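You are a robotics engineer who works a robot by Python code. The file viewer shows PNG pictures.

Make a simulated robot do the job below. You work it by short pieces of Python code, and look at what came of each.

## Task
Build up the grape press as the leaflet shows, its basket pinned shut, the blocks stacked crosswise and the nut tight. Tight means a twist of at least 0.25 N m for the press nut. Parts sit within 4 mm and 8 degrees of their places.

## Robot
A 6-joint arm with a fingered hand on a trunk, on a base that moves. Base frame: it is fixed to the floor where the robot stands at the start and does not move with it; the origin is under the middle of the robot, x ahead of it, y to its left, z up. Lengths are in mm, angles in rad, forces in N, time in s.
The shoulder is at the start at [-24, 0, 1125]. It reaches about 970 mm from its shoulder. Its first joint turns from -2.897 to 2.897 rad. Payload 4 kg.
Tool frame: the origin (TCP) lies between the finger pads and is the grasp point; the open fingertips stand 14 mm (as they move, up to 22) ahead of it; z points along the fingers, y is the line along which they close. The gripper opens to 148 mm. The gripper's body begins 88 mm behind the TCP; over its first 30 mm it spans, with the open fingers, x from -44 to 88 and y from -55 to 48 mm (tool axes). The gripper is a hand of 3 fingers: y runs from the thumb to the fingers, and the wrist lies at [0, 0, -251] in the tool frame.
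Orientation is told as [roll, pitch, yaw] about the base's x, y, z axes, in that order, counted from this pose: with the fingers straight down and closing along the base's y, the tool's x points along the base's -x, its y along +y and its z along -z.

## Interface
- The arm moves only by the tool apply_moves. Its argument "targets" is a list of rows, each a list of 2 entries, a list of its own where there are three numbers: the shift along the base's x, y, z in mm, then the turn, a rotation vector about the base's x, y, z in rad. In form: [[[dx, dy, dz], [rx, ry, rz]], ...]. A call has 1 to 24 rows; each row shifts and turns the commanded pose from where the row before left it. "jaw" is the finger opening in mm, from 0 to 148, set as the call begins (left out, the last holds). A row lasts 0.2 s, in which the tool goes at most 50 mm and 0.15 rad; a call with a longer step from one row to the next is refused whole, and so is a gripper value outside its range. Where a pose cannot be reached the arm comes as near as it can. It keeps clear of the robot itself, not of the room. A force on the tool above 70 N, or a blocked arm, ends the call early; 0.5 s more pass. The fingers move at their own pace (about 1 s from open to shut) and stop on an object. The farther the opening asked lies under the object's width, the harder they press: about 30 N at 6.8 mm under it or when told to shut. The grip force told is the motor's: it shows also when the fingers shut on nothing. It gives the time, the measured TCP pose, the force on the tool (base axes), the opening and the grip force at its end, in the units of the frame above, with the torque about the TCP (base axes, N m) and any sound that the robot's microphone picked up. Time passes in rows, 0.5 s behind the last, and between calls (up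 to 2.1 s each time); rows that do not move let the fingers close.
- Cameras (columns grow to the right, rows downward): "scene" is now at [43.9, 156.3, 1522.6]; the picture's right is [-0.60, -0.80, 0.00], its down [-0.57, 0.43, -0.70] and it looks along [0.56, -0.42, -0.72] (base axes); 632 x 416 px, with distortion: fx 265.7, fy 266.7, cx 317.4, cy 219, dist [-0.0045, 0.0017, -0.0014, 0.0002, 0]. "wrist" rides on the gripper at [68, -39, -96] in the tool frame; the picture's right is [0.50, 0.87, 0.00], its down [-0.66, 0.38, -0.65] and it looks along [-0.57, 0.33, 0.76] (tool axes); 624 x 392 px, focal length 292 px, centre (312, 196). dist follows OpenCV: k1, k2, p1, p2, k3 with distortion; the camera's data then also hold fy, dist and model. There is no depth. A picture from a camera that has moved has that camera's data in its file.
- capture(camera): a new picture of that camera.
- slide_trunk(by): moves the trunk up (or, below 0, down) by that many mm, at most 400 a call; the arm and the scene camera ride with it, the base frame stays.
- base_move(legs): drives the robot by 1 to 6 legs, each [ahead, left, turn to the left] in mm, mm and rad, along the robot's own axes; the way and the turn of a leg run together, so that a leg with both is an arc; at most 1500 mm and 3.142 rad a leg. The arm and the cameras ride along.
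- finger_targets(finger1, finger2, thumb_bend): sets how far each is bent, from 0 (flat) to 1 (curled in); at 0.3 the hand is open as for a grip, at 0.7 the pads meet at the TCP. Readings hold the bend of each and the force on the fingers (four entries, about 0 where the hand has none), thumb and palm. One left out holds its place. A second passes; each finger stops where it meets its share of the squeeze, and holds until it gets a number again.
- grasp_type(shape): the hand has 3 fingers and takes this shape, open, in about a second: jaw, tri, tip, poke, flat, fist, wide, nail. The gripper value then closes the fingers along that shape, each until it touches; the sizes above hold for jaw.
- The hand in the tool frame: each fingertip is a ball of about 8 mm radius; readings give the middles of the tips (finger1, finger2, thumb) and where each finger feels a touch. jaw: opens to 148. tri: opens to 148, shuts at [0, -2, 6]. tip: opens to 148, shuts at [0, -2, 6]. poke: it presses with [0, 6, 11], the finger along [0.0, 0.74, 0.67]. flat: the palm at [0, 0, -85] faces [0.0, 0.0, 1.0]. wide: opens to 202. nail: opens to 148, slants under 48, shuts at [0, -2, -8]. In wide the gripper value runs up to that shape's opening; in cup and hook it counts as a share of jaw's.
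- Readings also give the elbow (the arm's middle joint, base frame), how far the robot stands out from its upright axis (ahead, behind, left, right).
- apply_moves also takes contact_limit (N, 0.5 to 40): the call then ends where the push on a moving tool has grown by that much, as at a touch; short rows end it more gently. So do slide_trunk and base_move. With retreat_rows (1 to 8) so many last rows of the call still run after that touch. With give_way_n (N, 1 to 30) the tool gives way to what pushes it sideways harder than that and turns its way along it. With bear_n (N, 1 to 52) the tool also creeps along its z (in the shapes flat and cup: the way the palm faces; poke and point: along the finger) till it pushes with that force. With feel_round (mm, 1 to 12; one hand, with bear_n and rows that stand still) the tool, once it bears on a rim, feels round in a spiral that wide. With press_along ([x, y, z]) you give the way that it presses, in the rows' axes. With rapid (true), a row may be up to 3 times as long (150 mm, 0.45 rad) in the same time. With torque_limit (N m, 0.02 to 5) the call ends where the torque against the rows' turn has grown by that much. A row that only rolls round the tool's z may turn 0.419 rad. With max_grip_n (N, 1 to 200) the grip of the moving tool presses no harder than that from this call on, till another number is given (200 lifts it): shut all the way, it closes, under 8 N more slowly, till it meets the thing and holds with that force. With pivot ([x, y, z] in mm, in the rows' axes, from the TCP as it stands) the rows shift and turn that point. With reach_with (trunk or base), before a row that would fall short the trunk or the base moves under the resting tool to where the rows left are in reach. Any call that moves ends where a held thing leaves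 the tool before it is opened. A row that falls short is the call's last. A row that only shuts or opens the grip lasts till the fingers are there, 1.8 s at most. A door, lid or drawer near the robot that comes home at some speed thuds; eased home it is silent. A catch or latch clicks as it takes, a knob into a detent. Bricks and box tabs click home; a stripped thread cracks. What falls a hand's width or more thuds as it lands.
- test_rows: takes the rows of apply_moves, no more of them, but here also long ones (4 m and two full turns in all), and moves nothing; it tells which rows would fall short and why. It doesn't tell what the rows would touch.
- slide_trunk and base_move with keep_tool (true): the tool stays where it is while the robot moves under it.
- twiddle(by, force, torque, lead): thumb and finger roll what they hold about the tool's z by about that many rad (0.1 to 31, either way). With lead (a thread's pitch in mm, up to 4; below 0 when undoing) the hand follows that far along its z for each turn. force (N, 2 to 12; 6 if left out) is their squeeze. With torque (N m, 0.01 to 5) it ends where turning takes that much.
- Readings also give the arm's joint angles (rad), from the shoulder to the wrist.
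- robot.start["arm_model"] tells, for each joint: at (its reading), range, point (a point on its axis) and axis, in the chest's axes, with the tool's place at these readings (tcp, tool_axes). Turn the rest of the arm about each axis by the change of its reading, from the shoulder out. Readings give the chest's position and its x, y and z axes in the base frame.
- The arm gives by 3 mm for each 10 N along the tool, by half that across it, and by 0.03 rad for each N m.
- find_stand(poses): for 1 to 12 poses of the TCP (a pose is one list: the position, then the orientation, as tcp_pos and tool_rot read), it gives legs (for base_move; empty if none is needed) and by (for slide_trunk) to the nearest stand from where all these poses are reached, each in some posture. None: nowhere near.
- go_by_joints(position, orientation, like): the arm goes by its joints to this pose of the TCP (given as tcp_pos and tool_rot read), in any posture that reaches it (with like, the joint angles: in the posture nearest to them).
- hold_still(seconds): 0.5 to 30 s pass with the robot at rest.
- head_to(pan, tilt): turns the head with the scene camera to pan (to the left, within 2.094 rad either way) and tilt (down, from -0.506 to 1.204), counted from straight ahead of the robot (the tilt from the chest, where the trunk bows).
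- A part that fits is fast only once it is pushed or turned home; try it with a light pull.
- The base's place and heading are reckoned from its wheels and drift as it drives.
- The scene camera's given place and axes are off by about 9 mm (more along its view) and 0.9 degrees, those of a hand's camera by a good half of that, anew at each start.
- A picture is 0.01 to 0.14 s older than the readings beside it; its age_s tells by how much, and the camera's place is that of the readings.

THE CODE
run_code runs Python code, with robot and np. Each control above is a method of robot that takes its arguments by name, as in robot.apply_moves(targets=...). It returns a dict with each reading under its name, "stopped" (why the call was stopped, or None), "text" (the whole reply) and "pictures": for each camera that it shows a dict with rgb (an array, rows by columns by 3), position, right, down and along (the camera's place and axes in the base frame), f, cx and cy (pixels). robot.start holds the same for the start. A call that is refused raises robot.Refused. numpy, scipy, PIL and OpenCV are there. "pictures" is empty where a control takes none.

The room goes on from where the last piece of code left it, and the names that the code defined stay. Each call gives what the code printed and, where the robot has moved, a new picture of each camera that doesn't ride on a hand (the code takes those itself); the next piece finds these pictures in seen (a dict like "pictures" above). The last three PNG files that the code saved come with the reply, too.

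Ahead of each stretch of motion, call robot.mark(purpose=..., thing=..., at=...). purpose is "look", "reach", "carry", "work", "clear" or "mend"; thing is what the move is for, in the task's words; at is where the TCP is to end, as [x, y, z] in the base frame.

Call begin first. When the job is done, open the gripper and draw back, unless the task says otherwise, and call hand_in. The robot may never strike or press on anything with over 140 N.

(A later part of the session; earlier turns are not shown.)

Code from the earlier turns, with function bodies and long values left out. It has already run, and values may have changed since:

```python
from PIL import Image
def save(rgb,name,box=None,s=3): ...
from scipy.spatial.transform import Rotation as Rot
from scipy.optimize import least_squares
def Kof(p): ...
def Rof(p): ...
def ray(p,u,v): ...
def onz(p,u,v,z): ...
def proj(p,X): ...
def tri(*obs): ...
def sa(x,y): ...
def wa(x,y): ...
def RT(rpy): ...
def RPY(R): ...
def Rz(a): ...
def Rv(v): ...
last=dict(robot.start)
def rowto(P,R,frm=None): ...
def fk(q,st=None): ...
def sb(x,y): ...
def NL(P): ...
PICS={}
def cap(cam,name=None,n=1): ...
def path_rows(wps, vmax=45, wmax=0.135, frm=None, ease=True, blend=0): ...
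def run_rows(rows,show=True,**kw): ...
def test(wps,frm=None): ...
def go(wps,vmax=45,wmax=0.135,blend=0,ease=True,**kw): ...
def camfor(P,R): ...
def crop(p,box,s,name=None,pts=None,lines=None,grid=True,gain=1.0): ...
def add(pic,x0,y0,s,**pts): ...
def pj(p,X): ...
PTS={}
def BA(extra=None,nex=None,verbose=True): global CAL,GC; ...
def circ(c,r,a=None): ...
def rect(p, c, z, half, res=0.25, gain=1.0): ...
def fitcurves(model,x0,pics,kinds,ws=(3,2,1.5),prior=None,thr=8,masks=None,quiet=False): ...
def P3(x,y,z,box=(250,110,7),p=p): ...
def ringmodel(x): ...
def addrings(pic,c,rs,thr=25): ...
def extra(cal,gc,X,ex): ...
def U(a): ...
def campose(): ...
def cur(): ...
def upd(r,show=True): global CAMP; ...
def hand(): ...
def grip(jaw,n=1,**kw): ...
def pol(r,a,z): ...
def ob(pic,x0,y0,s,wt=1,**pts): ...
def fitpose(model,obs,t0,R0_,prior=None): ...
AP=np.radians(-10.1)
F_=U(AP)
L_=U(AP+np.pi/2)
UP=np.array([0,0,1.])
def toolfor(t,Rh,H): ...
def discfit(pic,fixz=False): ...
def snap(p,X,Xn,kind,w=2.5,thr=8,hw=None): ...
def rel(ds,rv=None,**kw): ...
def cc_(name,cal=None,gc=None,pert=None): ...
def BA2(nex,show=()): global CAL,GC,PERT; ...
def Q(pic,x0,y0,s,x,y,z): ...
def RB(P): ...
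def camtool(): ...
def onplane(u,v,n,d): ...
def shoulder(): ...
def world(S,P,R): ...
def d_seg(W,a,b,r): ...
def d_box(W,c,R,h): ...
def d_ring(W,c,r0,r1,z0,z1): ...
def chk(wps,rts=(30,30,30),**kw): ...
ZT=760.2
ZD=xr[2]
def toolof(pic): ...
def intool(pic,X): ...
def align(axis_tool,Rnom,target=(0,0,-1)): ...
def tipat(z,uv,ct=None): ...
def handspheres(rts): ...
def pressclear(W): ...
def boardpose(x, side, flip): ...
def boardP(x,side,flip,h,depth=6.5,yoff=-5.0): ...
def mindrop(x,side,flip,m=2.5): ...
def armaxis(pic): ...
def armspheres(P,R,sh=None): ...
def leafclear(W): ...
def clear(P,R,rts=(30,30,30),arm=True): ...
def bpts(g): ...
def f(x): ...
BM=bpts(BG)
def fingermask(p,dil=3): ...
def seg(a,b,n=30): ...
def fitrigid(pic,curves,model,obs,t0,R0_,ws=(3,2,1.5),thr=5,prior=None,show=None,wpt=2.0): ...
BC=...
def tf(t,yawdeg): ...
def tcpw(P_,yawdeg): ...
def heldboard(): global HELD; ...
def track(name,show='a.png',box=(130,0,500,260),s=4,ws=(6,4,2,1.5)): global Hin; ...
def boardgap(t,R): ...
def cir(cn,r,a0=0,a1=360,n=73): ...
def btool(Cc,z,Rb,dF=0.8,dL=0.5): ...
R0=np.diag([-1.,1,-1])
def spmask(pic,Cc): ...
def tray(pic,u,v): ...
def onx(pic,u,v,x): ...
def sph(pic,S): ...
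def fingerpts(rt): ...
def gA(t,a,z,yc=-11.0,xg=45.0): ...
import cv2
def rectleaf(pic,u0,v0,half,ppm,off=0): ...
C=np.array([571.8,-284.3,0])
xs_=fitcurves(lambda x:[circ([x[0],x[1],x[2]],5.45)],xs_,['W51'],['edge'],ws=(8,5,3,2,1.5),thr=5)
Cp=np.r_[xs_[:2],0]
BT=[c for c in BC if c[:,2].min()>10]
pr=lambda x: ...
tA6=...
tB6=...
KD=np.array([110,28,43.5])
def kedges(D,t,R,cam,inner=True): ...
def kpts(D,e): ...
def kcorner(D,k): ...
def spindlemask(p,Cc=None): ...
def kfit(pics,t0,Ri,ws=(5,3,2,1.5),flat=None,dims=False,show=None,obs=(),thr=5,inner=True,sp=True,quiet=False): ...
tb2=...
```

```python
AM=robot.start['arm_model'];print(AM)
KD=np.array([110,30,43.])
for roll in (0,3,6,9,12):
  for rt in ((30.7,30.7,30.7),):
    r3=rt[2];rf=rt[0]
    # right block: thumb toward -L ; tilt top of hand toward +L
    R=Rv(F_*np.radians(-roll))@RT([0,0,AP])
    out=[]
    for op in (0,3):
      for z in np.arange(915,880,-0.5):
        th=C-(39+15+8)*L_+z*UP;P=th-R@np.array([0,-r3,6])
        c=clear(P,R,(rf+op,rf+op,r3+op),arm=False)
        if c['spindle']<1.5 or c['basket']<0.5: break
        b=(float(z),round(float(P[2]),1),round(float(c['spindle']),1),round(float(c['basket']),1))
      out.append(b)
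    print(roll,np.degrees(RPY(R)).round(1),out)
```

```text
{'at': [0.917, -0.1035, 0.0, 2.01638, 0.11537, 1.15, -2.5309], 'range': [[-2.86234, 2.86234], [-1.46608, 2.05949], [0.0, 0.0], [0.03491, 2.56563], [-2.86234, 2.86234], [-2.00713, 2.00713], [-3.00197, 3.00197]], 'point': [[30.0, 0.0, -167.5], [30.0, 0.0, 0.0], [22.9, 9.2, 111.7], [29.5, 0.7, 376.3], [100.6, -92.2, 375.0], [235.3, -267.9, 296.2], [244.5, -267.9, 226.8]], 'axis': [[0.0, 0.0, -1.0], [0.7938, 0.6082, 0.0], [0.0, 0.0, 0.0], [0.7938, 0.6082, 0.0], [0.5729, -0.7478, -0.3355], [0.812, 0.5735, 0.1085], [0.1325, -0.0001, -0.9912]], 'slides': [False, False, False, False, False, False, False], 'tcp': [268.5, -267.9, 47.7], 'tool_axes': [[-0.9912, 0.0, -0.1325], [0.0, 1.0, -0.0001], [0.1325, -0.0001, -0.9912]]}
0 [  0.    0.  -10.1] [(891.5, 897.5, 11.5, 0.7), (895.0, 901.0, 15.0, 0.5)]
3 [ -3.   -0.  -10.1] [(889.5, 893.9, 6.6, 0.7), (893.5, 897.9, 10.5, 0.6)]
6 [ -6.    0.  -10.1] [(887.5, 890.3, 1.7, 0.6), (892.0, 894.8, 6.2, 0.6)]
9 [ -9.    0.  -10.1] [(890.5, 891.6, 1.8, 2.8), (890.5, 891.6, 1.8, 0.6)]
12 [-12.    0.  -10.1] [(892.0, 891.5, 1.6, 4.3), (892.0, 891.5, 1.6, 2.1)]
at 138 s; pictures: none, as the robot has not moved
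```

```python
def FK(q,ch=None):
    cp=np.array(last['chest position']) if ch is None else ch;ca=np.array(last['chest axes']).T
    R=np.eye(3);t=np.zeros(3)
    for i in range(7):
        if i==2: continue
        a=np.array(AM['axis'][i]);p=np.array(AM['point'][i]);G=Rv(a/np.linalg.norm(a)*(q[i]-AM['at'][i]));t=t+R@(p-G@p);R=R@G
    return cp+ca@(R@np.array(AM['tcp'])+t),ca@R@np.array(AM['tool_axes']).T
def IK(P,R,q0=None,ch=None):
    q=np.array(last['joint angles'] if q0 is None else q0,float);ix=[0,1,3,4,5,6]
    def f(x):
        qq=np.zeros(7);qq[ix]=x;p,r=FK(qq,ch);return np.r_[p-P,300*Rot.from_matrix(r@R.T).as_rotvec()]
    s=least_squares(f,q[ix]);q[ix]=s.x;return q,np.linalg.norm(s.fun)
def qpath(wps,n=6,ch=None,q0=None,frm=None):
    P0,Ra=frm or cur();q=q0
    for P,R in wps:
        rv=Rot.from_matrix(R@Ra.T).as_rotvec()
        for k in range(1,n+1): q,e=IK(P0+(P-P0)*k/n,Rv(rv*k/n)@Ra,q,ch)
        print(P.round(),np.round(q,2).tolist(),round(e,1));P0,Ra=P,R
    return q
print(FK(last['joint angles'])[0],cur()[0])
def gK(t,a,up=0,roll=-4,pitch=0,depth=6.5,r=30.7,dx=0):
    Rk=Rz(a);R=Rk@Rot.from_euler('xy',np.radians([roll,pitch])).as_matrix()@R0
    th=np.array([t[0],t[1],t[2]])+Rk@np.array([dx,-(KD[1]/2+8),KD[2]-depth+up]);return (th-R@np.array([0,-r,6.5]),R)
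tb2[2]=ZT;ab2=np.radians(-33.5)
for pit in (0,4,8):
    print(pit);qpath([(np.array([600,-300,1010.]),RT([0,0,-0.3])),gK(tb2,ab2,100,pitch=pit),gK(tb2,ab2,35,pitch=pit),gK(tb2,ab2,0,pitch=pit)])
```

```text
[ 615.3 -283.1  891.8] [ 616.1 -284.   893.2]
0
[ 600. -300. 1010.] [-0.27, 0.3, 0.0, 1.83, -0.05, 0.88, -1.14] 0.0
[ 440. -440.  901.] [0.08, 0.25, 0.0, 2.39, -0.14, 0.4, -1.09] 0.0
[ 440. -440.  836.] [0.08, 0.44, 0.0, 2.38, -0.26, 0.22, -0.97] 0.0
[ 440. -440.  801.] [0.08, 0.55, 0.0, 2.36, -0.44, 0.13, -0.79] 0.0
4
[ 600. -300. 1010.] [-0.27, 0.3, 0.0, 1.83, -0.05, 0.88, -1.14] 0.0
[ 440. -440.  901.] [0.1, 0.27, 0.0, 2.33, -0.07, 0.49, -1.18] 0.0
[ 440. -440.  836.] [0.09, 0.46, 0.0, 2.33, -0.1, 0.31, -1.14] 0.0
[ 440. -440.  801.] [0.09, 0.56, 0.0, 2.31, -0.14, 0.23, -1.1] 0.0
8
[ 600. -300. 1010.] [-0.27, 0.3, 0.0, 1.83, -0.05, 0.88, -1.14] 0.0
[ 440. -440.  901.] [0.11, 0.31, 0.0, 2.28, -0.02, 0.58, -1.25] 0.0
[ 440. -440.  836.] [0.11, 0.48, 0.0, 2.27, -0.02, 0.41, -1.24] 0.0
[ 440. -440.  801.] [0.11, 0.58, 0.0, 2.26, -0.03, 0.32, -1.23] 0.0
at 138 s; pictures: none, as the robot has not moved
```

```python
P,R=cur();rts=(12,9.5,29.6);HELD=None
g0=gK(tb2,ab2,0,pitch=4)
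wps=[(P+[-0.5,0,45],R),(P+[-2,-3,112],R),(np.array([520,-390,1000.]),RT([-0.07,0.03,-0.45])),gK(tb2,ab2,62,pitch=4)]
chk(wps,rts,blend=12)
robot.mark(purpose='reach',thing='first block',at=[float(x) for x in g0[0]])
r=go(wps,vmax=40,blend=12)
cap('wrist','W52',5)
tb2,Rb2=kfit('W52',tb2,Rz(ab2),ws=(8,5,3,2,1.5),flat=ZT,dims=True,show=('a.png',(120,0,520,260),3),sp=False)
```

```text
{'leaf': 78, 'spindle': 13, 'basket': 13, 'pins': 35, 'table': 87, 'reach': 354} max reach 522
t 141.5 stop None | pos [438.4, -439.7, 862.3] rot [-0.065, 0.069, -0.587] F [-0.1, 0.2, 0.0] M [0.0, -0.01, 0.0] gap 21.6 ff 0.1 q [0.096, 0.382, 0.0, 2.339, -0.072, 0.375, -1.173]
    ["joints allow a turn about the tool's z of: [4.189, -1.745]"]
block [ 433.5 -446.2  760.2] rpy [-0.0, 0.0, -33.48] [107.9  29.1  45.3] n 136 med 0.11
at 141 s; pictures: scene, a.png
```

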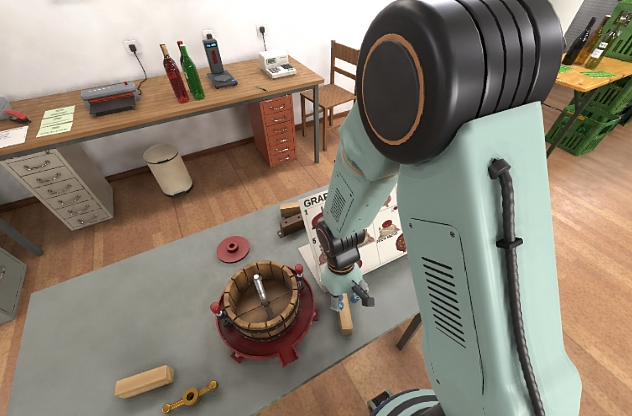

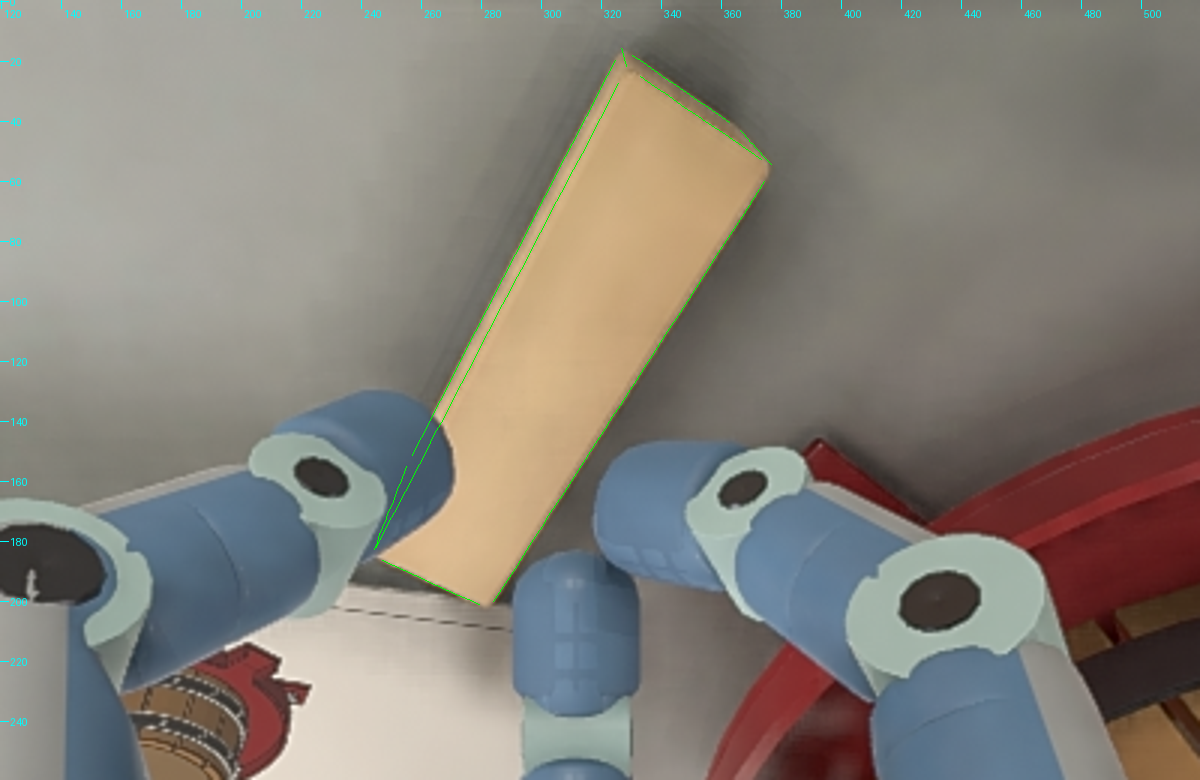

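```python
kfit(['W52','W46','W45','W49'][:3],tb2,Rb2,ws=(4,3,2,1.5),flat=ZT,dims=True,sp=False)
KD=np.array([109.5,29.6,43.5])
tb2,Rb2=kfit('W52',tb2,Rb2,ws=(3,2,1.5),flat=ZT,sp=False);ab2=np.arctan2(Rb2[1,0],Rb2[0,0])
g0=gK(np.r_[tb2[:2],ZT],ab2,0,pitch=4,r=30.4);print(g0[0])
r=go([g0],vmax=20,jaw=66,max_grip_n=10);hand()
cap('wrist','W53',5)
tb2,Rb2=kfit('W53',tb2,Rb2,ws=(5,3,2,1.5),flat=ZT,show=('a.png',(120,0,520,330),3),sp=False)
def tipsin(pic,t,R):
    P,Rt=toolof(pic);print('tips in part',[(R.T@(P+Rt@np.array(p)-t)).round(1).tolist() for p in PICS[pic]['state']['fingertips']])
tipsin('W53',tb2,Rb2)
```

```text
block [ 434.2 -446.3  761. ] rpy [0.0, 0.0, -33.4] [109.1  29.4  43. ] n 340 med 0.19
block [ 434.4 -446.4  759.7] rpy [-0.0, 0.0, -33.49]  n 127 med 0.14
[ 439.  -440.   801.6]
t 143.0 stop None | pos [438.3, -439.8, 802.3] rot [-0.076, 0.075, -0.581] F [0.1, 0.1, 0.4] M [-0.01, 0.04, -0.02] gap 65.6 ff 0.1 q [0.089, 0.56, 0.0, 2.316, -0.157, 0.23, -1.087]
    ["joints allow a turn about the tool's z of: [4.014, -1.92]"]
tips [[35.4, 20.4, 5.6], [-35.0, 20.6, 6.1], [0.4, -40.7, 6.2]] forces [0.0, 0.1, 0.0, 0.0, 0.0, 0.0] bend [0.52, 0.52, 0.52]
block [ 433.8 -446.7  760.3] rpy [-0.0, 0.0, -33.44]  n 163 med 0.19
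tips in part [[-36.6, 28.3, 37.9], [33.5, 28.8, 32.2], [-1.2, -32.5, 39.4]]
at 143 s; pictures: scene, a.png
```

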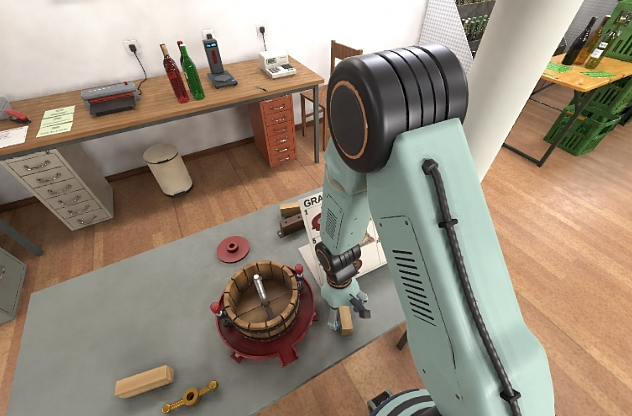

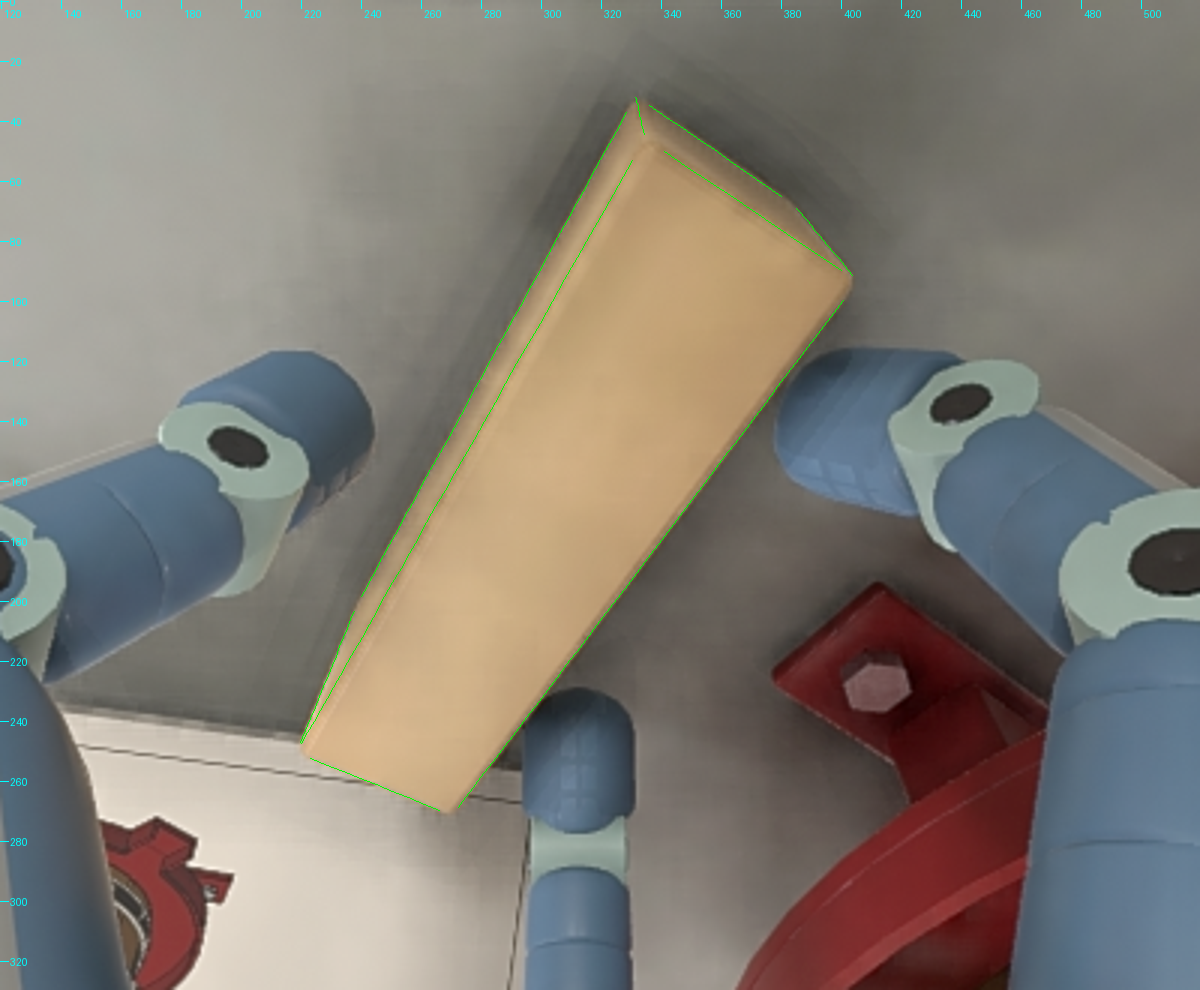

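```python
r=rel([[1.0,-0.3,-1.8],[0,0,0],[0,0,0]],jaw=40,max_grip_n=12);hand()
cap('wrist','W54',5)
tb2,Rb2=kfit('W54',tb2,Rb2,ws=(5,3,2,1.5),show=('a.png',(120,0,520,330),3),sp=False)
tipsin('W54',tb2,Rb2);P,R=toolof('W54');Hin=(R.T@(tb2-P),R.T@Rb2);print(Hin[0])
```

```text
t 144.0 stop None | pos [437.3, -439.3, 799.7] rot [-0.076, 0.072, -0.579] F [0.6, 0.0, 0.1] M [-0.01, -0.02, 0.0] gap 39.2 ff 7.2 q [0.089, 0.567, 0.0, 2.313, -0.159, 0.225, -1.086]
    ['mean force: [0.28, 0.21, 0.44]', 'touch: [[16.1, 8.2, 2.5], [-16.8, 7.2, 3.6], [-0.1, -22.3, 5.0]]', "joints allow a turn about the tool's z of: [4.014, -1.92]"]
tips [[15.8, 12.9, 3.6], [-17.2, 12.9, 2.9], [-0.2, -27.8, 5.7]] forces [4.8, 4.5, 0.0, 0.0, 9.5, 0.0] bend [0.64, 0.64, 0.59]
block [ 434.3 -448.2  759.7] rpy [-0.19, 0.18, -33.51]  n 129 med 0.19
tips in part [[-15.8, 20.8, 36.6], [17.2, 20.9, 35.0], [0.4, -19.9, 36.3]]
[-2.5 -5.3 40.4]
at 144 s; pictures: scene, a.png
```

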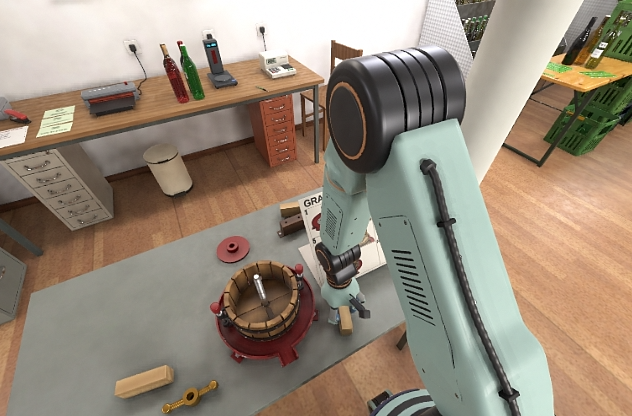

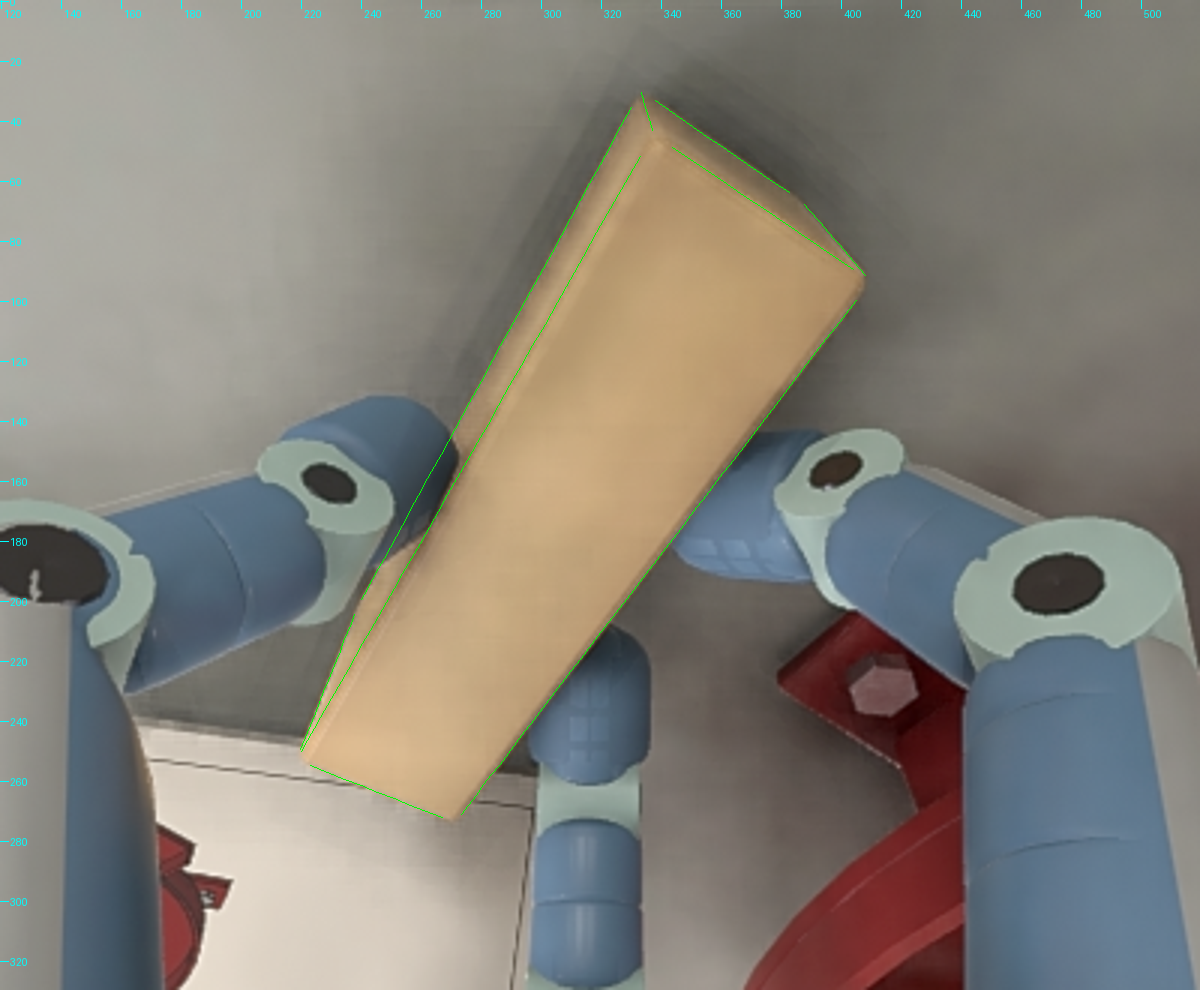

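```python
ks=np.array([[x,y,z] for x in np.linspace(-49,49,11) for y in (-9,9) for z in (6,21,37)])
def heldblock():
    global HELD
    HELD=np.c_[ks@Hin[1].T+Hin[0],np.full(len(ks),7.5)]
heldblock();rts=(21,21,28);Rk=Rz(AP)
P,R=cur();tgt=C-39.3*L_+0.3*F_
wps=[(P+[0,0,70],R),toolfor(np.array([465,-420,940.]),Rz(np.radians(-24)),Hin),toolfor(tgt-12*L_-15*F_+960*UP,Rk,Hin),toolfor(tgt+908*UP,Rk,Hin)]
chk(wps,rts,blend=12);print(test(wps))
robot.mark(purpose='carry',thing='first block',at=[float(x) for x in toolfor(tgt+855*UP,Rk,Hin)[0]])
r=go(wps,vmax=36,blend=12);hand()
def ktrack(name,box=(120,0,560,330),s=3,ws=(6,4,2,1.5),**kw):
    global Hin
    cap('wrist',name,5);P,R=toolof(name)
    t_,R_=kfit(name,P+R@Hin[0],R@Hin[1],ws=ws,show=('a.png',box,s),**kw)
    H=(R.T@(t_-P),R.T@R_);print('in hand',H[0],'change',H[0]-Hin[0],np.degrees(Rot.from_matrix(H[1]@Hin[1].T).as_rotvec()));Hin=H;tipsin(name,t_,R_);return t_,R_
t_,R_=ktrack('W55',box=(0,0,624,392),s=2)
```

```text
{'leaf': 26, 'spindle': 10, 'basket': 10, 'pins': 19, 'table': 12, 'reach': 355} max reach 473
every row is in reach
t 145.8 stop stopped in row 7: the held thing left the tool; the commanded pose is now the measured one | pos [461.7, -419.0, 956.1] rot [-0.073, 0.065, -0.456] F [-0.4, -0.1, 0.3] M [0.01, 0.0, 0.01] gap 39.4 ff 0.1 q [0.01, 0.159, 0.0, 2.262, -0.08, 0.67, -1.223]
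    ["joints allow a turn about the tool's z of: [4.189, -1.745]", 'heard: thud', 'stopped in row 7: the held thing left the tool; the commanded pose is now the measured one']
tips [[23.7, 14.0, 5.6], [-24.0, 14.3, 6.8], [-0.2, -27.8, 5.7]] forces [0.0, 0.1, 0.0, 0.0, 0.0, 0.1] bend [0.59, 0.6, 0.59]
block [ 462.5 -428.2  913.2] rpy [-4.16, -4.73, -26.97]  n 39 med 0.24
in hand [-7.  -5.6 44.6] change [-4.5 -0.2  4.2] [ 4.2 -4.2  1.4]
tips in part [[-25.2, 18.8, 43.1], [21.8, 20.3, 35.0], [-0.6, -22.4, 39.4]]
at 146 s; pictures: scene, a.png
```

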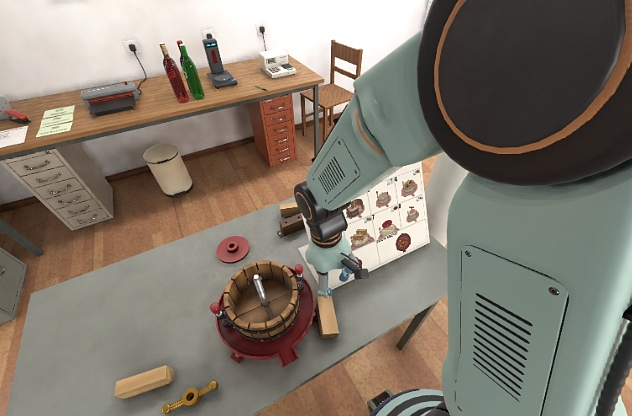

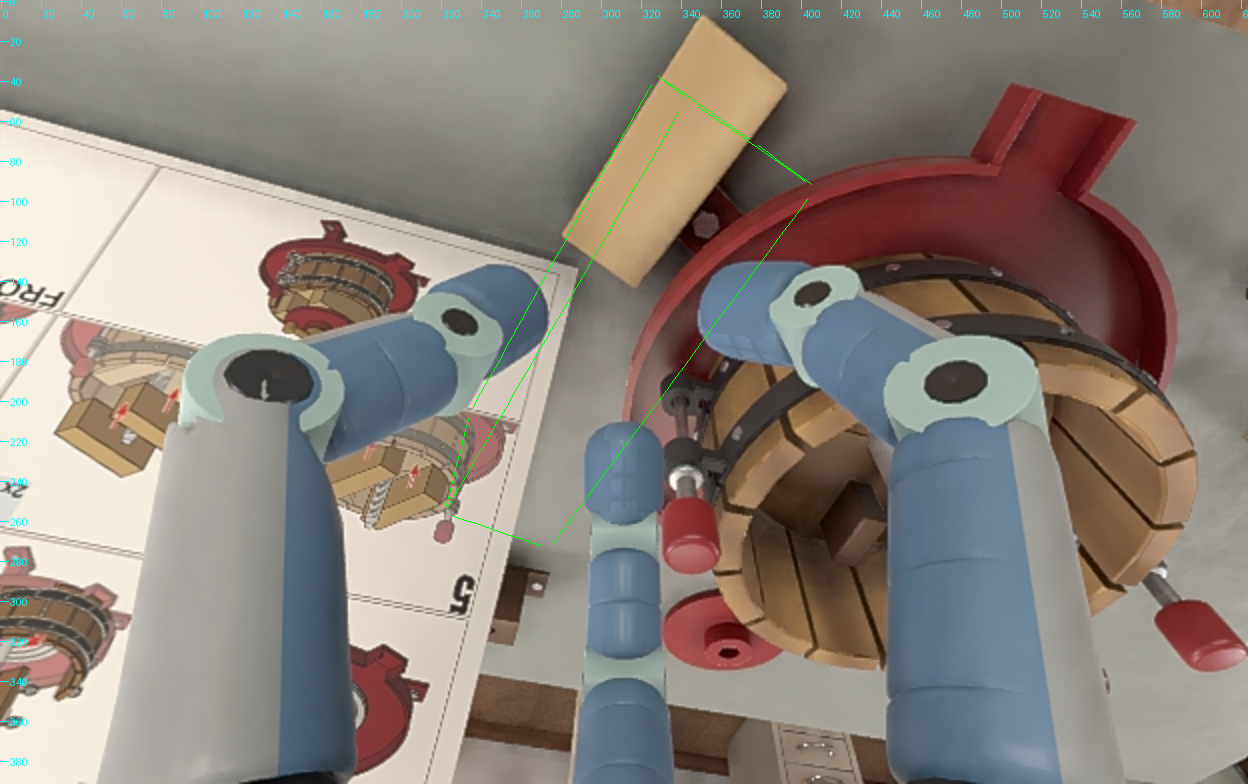

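```python
HELD=None
cap('scene','S31',5)
a=crop(PICS['S30'],(200,150,460,380),3.2);b=crop(PICS['S31'],(200,150,460,380),3.2)
im=Image.new('RGB',(a.width*2,a.height));im.paste(a,(0,0));im.paste(b,(a.width,0));im.save('b.png')
crop(PICS['W55'],(260,0,420,160),6,'a.png',gain=1.2)
```

```text
at 146 s; pictures: b.png, a.png
```

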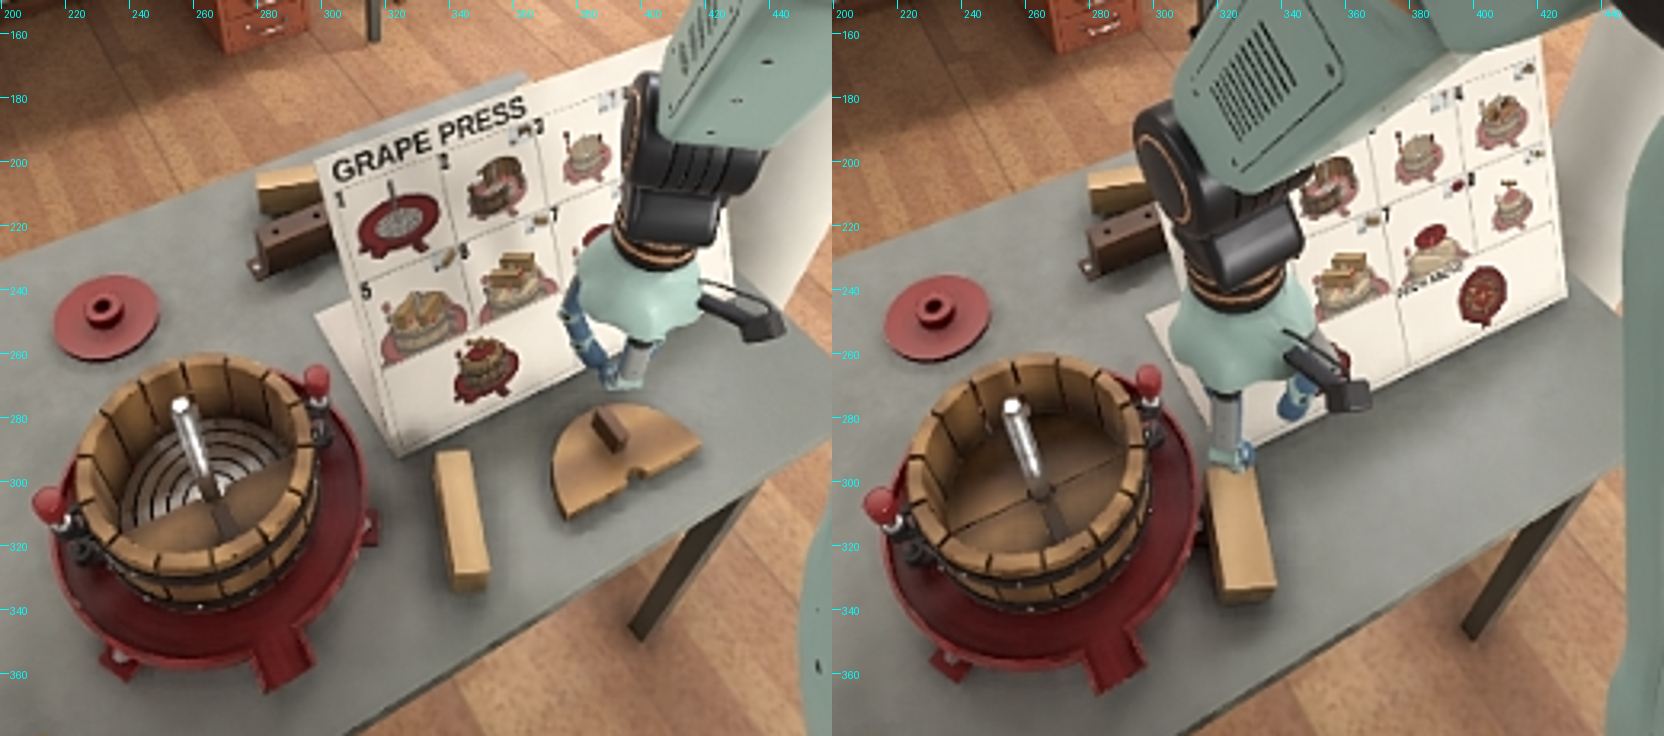

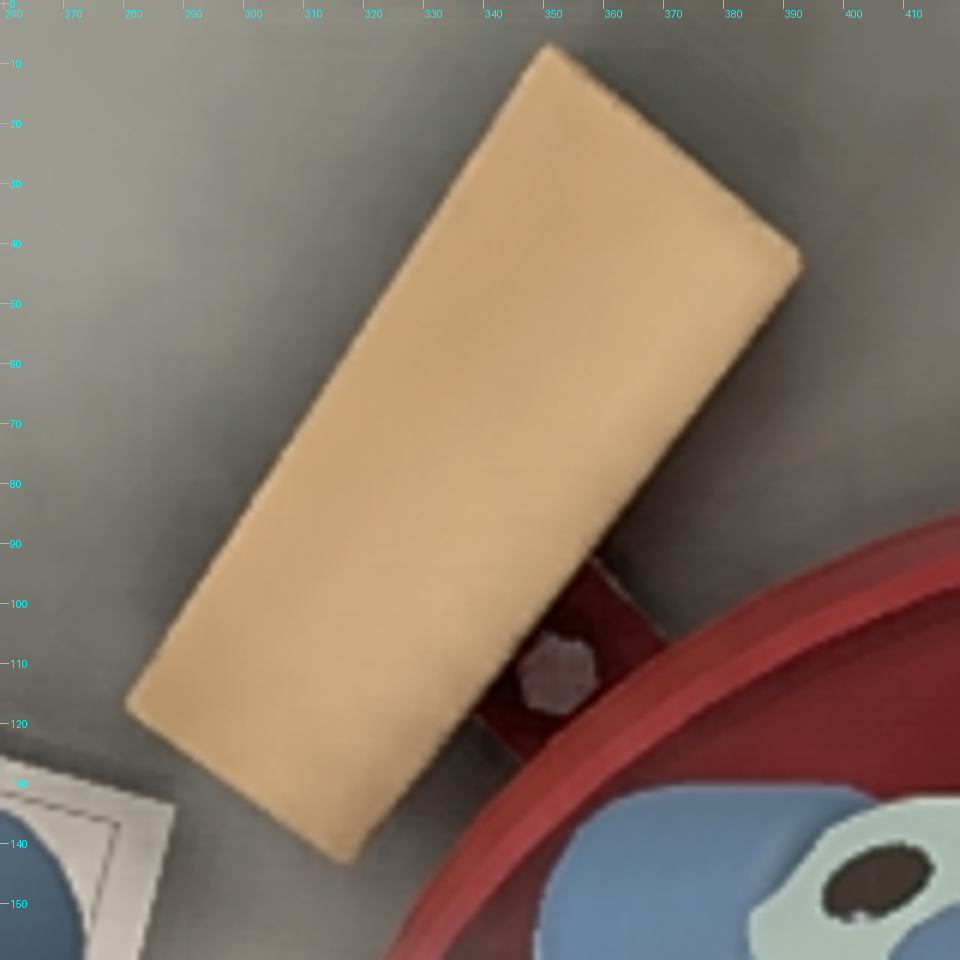

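```python
KS=np.array([109.5,29.6,43.5]);KL=np.array([109.5,43.5,29.6]);KD=KL
cs=[Q('W55',260,0,6,x,y,ZT+29) for x,y in ((549,40),(808,258),(345,868),(122,706))];print(np.round(cs,1),[round(float(np.linalg.norm(cs[i]-cs[i-1])),1) for i in range(4)])
m=np.mean(cs,0);d=(cs[2]+cs[3]-cs[0]-cs[1]);a=np.arctan2(d[1],d[0]);m[2]=ZT
tl,Rl=kfit(['W55'],m,Rz(a),ws=(3,2,1.5),flat=ZT,dims=True,sp=False,show=('a.png',(260,0,420,160),5))
kfit(['S31','W55'],tl,Rl,ws=(3,2,1.5),sp=False,show=('b.png',(300,280,360,350),10))
tl,Rl=kfit(['W55'],tl,Rl,ws=(2,1.5),flat=ZT,sp=False)
print('leaflet corner',Q('W55',260,0,6,175,803,ZT+2))
for u,v in ((960,512),(700,615),(520,770),(385,960)):
    print([np.hypot(*(Q('W55',260,0,6,u,v,z)-C)[:2]).round(1) for z in (810,820,830)])
print({k:v for k,v in PTS.items() if k in('boltL','boltR','LBL')})
```

```text
[[ 398.4 -397.7  789.2]
 [ 421.1 -358.2  789.2]
 [ 518.4 -415.   789.2]
 [ 493.  -453.2  789.2]] [109.7, 45.5, 112.7, 45.9]
block [ 459.1 -404.9  760.2] rpy [0.0, -0.0, -30.37] [112.   44.3  26.8] n 124 med 0.16
block [ 457.1 -404.7  765.8] rpy [2.98, 0.66, -30.36]  n 323 med 0.19
block [ 457.8 -404.9  761.4] rpy [0.0, -0.0, -30.37]  n 124 med 0.18
leaflet corner [ 520.8 -446.7  762.2]
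[np.float64(133.7), np.float64(137.1), np.float64(140.6)]
[np.float64(135.6), np.float64(139.2), np.float64(142.9)]
[np.float64(133.7), np.float64(137.1), np.float64(140.5)]
[np.float64(132.2), np.float64(134.7), np.float64(137.3)]
{'boltL': array([ 527.7, -163.4,  769.7]), 'LBL': array([ 519.4, -447.2,  766.1]), 'boltR': array([ 488.3, -382.6,  769.7])}
at 146 s; pictures: a.png, b.png
```

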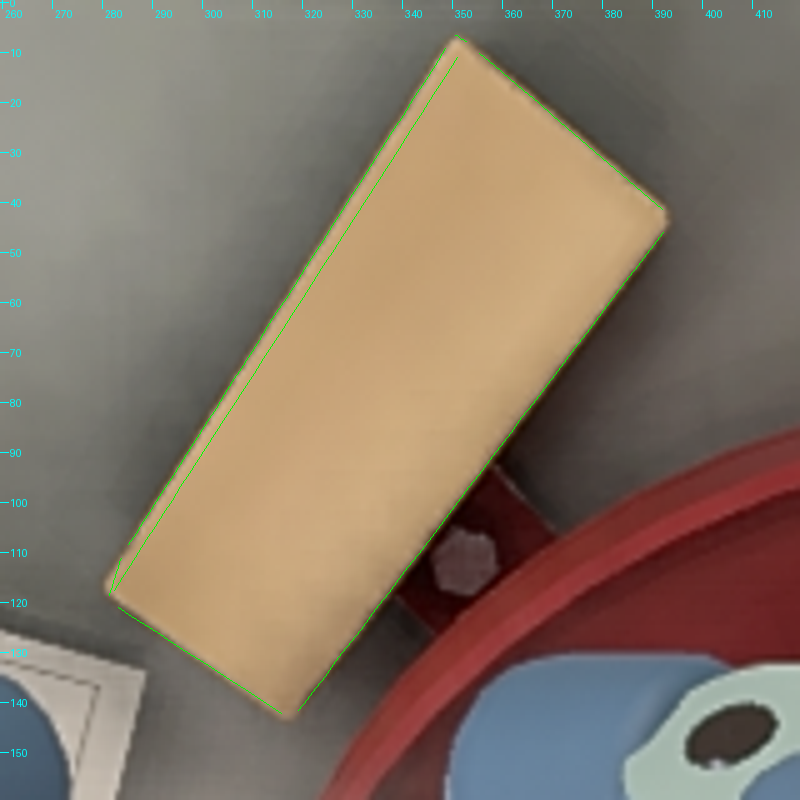

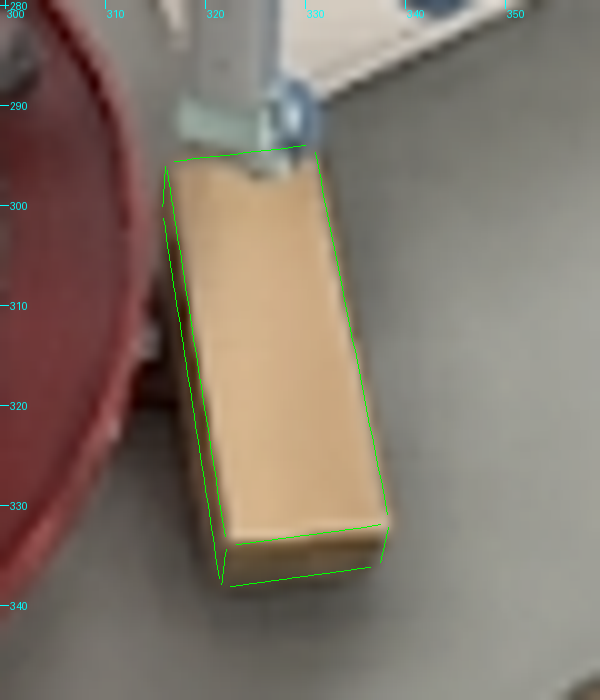

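```python
tl=np.array([457.6,-404.8,762.]);al=np.radians(-30.4);u_=np.array([np.cos(al),np.sin(al),0]);v_=np.array([-np.sin(al),np.cos(al),0])
def pinchpose(Xc,a,lean,r=71,pitch=0):
    R=Rz(a)@Rot.from_euler('xy',np.radians([lean,pitch])).as_matrix()@R0;return (np.array(Xc,float)-R@np.array([0,r/2,6]),R)
def trayclear(P,R,rts):
    W=world(handspheres(rts),P,R);return d_ring(W,C,0,138,795,824).min()
Xc=tl+16.5*UP
pp=pinchpose(Xc,al,5)
for rts in ((78,78,11),(71,71,11)):
    print({k:round(float(v),1) for k,v in clear(*pp,rts).items()},trayclear(*pp,rts))
ad=np.radians(-12);Xd=np.array([385,-645,ZT+26])
for lean in (-70,-75,-78,-82):
    pd=pinchpose(Xd,ad,lean);print(lean,{k:round(float(v),1) for k,v in clear(*pd,(78,78,11)).items()},trayclear(*pd,(78,78,11)))
wps=[pinchpose(Xc+45*UP,al,5),pp,pinchpose(Xc+25*UP-12*v_-6*u_,al,3),pinchpose([410,-500,835],np.radians(-22),-15),pinchpose([390,-610,825],np.radians(-14),-55),pinchpose(Xd+10*UP,ad,-77),pinchpose(Xd,ad,-77)]
qpath(wps);chk(wps,(78,78,11));print(test(wps))
```

```text
{'leaf': 3.1, 'spindle': 144.8, 'basket': 59.4, 'pins': 66.5, 'table': 5.2, 'reach': 337.8} 13.993507074060659
{'leaf': 5.9, 'spindle': 146.6, 'basket': 61.1, 'pins': 67.0, 'table': 5.2, 'reach': 337.8} 15.751896805661744
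-70 {'leaf': 15.6, 'spindle': 124.6, 'basket': 40.0, 'pins': 51.4, 'table': 13.7, 'reach': 386.2} 38.949613776776616
-75 {'leaf': 15.6, 'spindle': 116.6, 'basket': 31.8, 'pins': 47.5, 'table': 13.6, 'reach': 398.0} 17.690643853846566
-78 {'leaf': 15.5, 'spindle': 112.6, 'basket': 27.8, 'pins': 46.7, 'table': 13.6, 'reach': 405.8} 5.382990746734137
-82 {'leaf': 15.5, 'spindle': 108.1, 'basket': 23.4, 'pins': 47.4, 'table': 13.5, 'reach': 416.8} -9.823770015089181
[ 439. -436.  826.] [0.18, 0.46, 0.0, 2.41, 0.75, 0.16, -2.12] 0.0
[ 439. -436.  781.] [0.17, 0.61, 0.0, 2.38, 1.56, 0.11, -2.93] 0.0
[ 428. -443.  808.] [0.18, 0.52, 0.0, 2.42, 0.9, 0.09, -2.28] 0.0
[ 398. -530.  850.] [0.23, 0.41, 0.0, 2.42, -0.93, 0.29, -0.66] 0.0
[ 386. -625.  858.] [0.08, 0.7, 0.0, 2.36, -1.6, 0.95, 0.06] 0.0
[ 385. -647.  832.] [0.03, 1.04, 0.0, 2.19, -1.6, 1.34, 0.23] 0.0
[ 385. -647.  822.] [0.03, 1.07, 0.0, 2.17, -1.61, 1.34, 0.24] 0.0
{'leaf': 3, 'spindle': 114, 'basket': 29, 'pins': 14, 'table': 7, 'reach': 325} max reach 403
every row is in reach
at 146 s; pictures: scene
```

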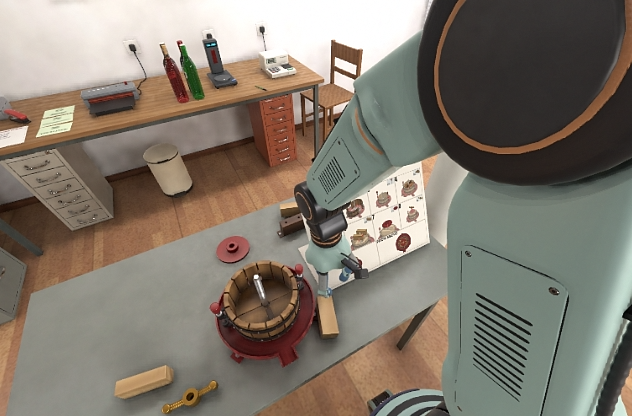

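```python
robot.mark(purpose='mend',thing='fallen block',at=[float(x) for x in pp[0]])
r=upd(robot.base_move(legs=[[-60,0,0]],keep_tool=True));print(last['robot x, y, heading'],last['chest position'])
r=upd(robot.finger_targets(finger1=0.32,finger2=0.32,thumb_bend=0.68));hand()
cap('wrist','W56',5);KD=KL
Rl=Rz(al)@Rv(np.array([0.08,0,0]))
tl,Rl=kfit('W56',tl,Rl,ws=(6,4,2,1.5),flat=ZT+1.8,sp=False,show=('a.png',(0,0,624,392),2))
al=np.arctan2(Rl[1,0],Rl[0,0]);Xc=np.r_[tl[:2],ZT+18.5]+2*v_
wps=[pinchpose(Xc+45*UP,al,5),pinchpose(Xc,al,5)];qpath(wps);chk(wps,(78,78,11))
```

```text
t 148.0 stop None | pos [462.1, -417.8, 956.8] rot [-0.072, 0.062, -0.454] F [0.2, 0.2, 0.0] M [0.04, -0.02, 0.0] gap 39.6 ff 0.1 q [0.009, 0.276, 0.0, 2.066, -0.073, 0.749, -1.23]
[86.6, -338.5, -0.16] [34.3, -331.6, 1129.4]
t 149.2 stop None | pos [461.9, -417.7, 956.8] rot [-0.072, 0.062, -0.454] F [-0.8, 0.2, -0.2] M [0.01, -0.01, -0.01] gap 50.8 ff 0.2 q [0.009, 0.276, 0.0, 2.066, -0.073, 0.749, -1.23]
    ['mean force: [0.14, -0.09, 0.15]']
tips [[51.0, 30.4, 8.0], [-50.1, 28.9, 7.8], [-0.3, -12.1, 6.2]] forces [0.1, 0.0, 0.0, 0.0, 0.0, 0.0] bend [0.42, 0.43, 0.68]
block [ 458.  -404.7  761.2] rpy [0.0, -0.0, -30.17]  n 130 med 0.26
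[ 441. -434.  827.] [0.15, 0.52, 0.0, 2.22, 0.41, 0.27, -1.74] 0.0
[ 441. -434.  782.] [0.14, 0.65, 0.0, 2.2, 0.62, 0.18, -1.96] 0.0
{'leaf': 5, 'spindle': 115, 'basket': 38, 'pins': 12, 'table': 5, 'reach': 388} max reach 427
at 149 s; pictures: scene, a.png
```

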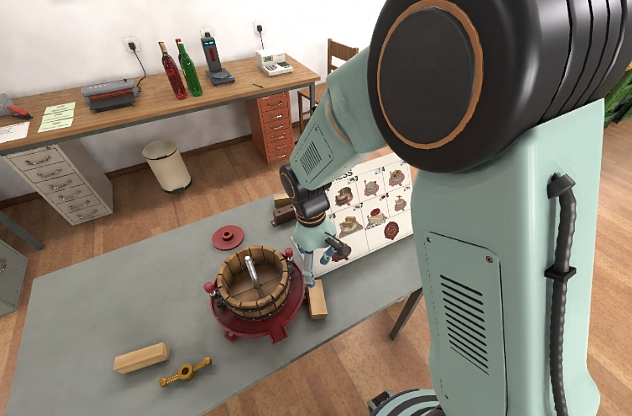

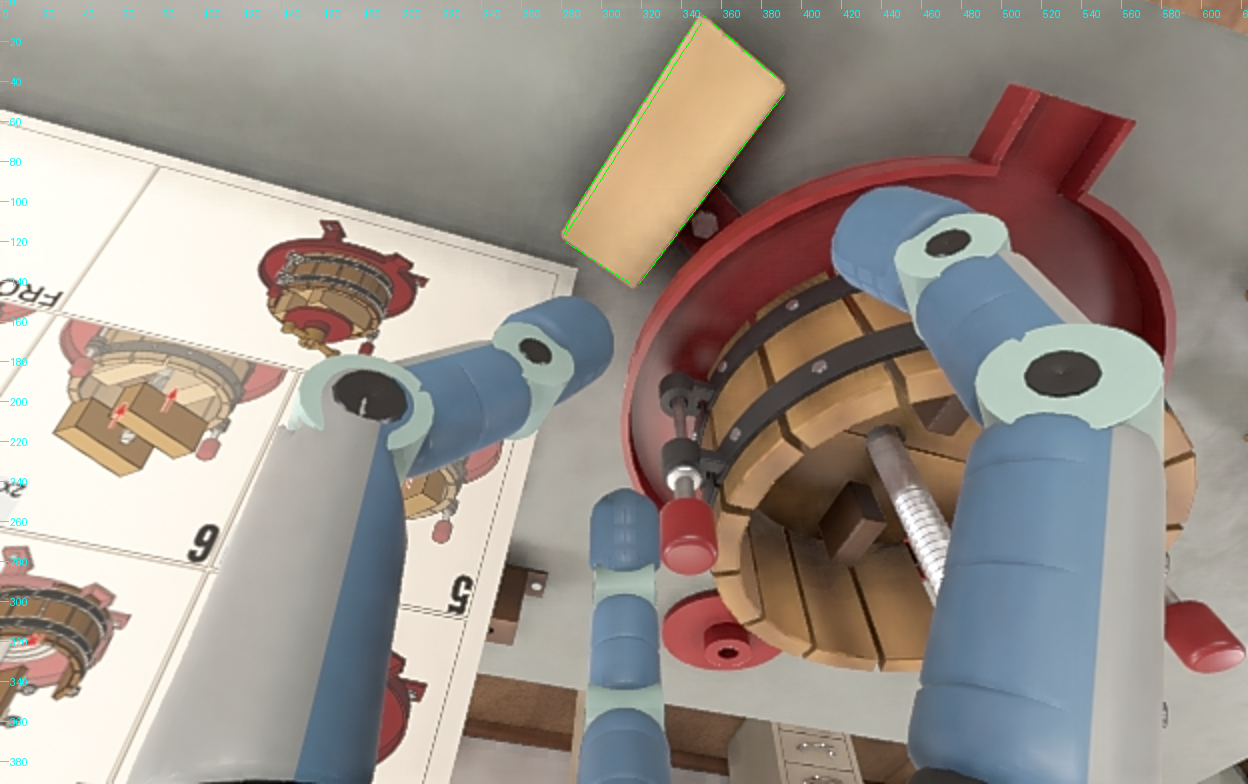

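```python
w1=pinchpose(Xc+42*UP,al,5)
wps=[(np.array([442,-430,915.]),RT([0.03,0.02,al])),w1];chk(wps,(78,78,11),blend=8)
r=go(wps,vmax=30,blend=8,max_grip_n=30);hand()
cap('wrist','W57',5)
tl,Rl=kfit('W57',tl,Rl,ws=(6,4,2,1.5),sp=False,show=('a.png',(0,0,624,392),2));tipsin('W57',tl,Rl)
```

```text
{'leaf': 20, 'spindle': 119, 'basket': 46, 'pins': 17, 'table': 47, 'reach': 388} max reach 423
t 151.0 stop None | pos [439.2, -433.4, 823.6] rot [0.082, 0.005, -0.527] F [0.1, -0.2, -0.4] M [0.01, 0.01, -0.02] gap 70.1 ff 0.0 q [0.145, 0.529, 0.0, 2.222, 0.394, 0.265, -1.726]
    ["joints allow a turn about the tool's z of: [4.712, -1.222]"]
tips [[67.7, 39.1, 6.2], [-68.4, 38.8, 5.3], [-0.3, -12.1, 6.2]] forces [0.1, 0.1, 0.1, 0.0, 0.0, 0.0] bend [0.32, 0.32, 0.68]
block [ 458.2 -402.4  766.1] rpy [9.12, 0.75, -29.66]  n 155 med 0.17
tips in part [[-68.4, 12.4, 55.2], [67.6, 11.3, 57.3], [-0.8, -39.1, 59.6]]
at 151 s; pictures: scene, a.png
```

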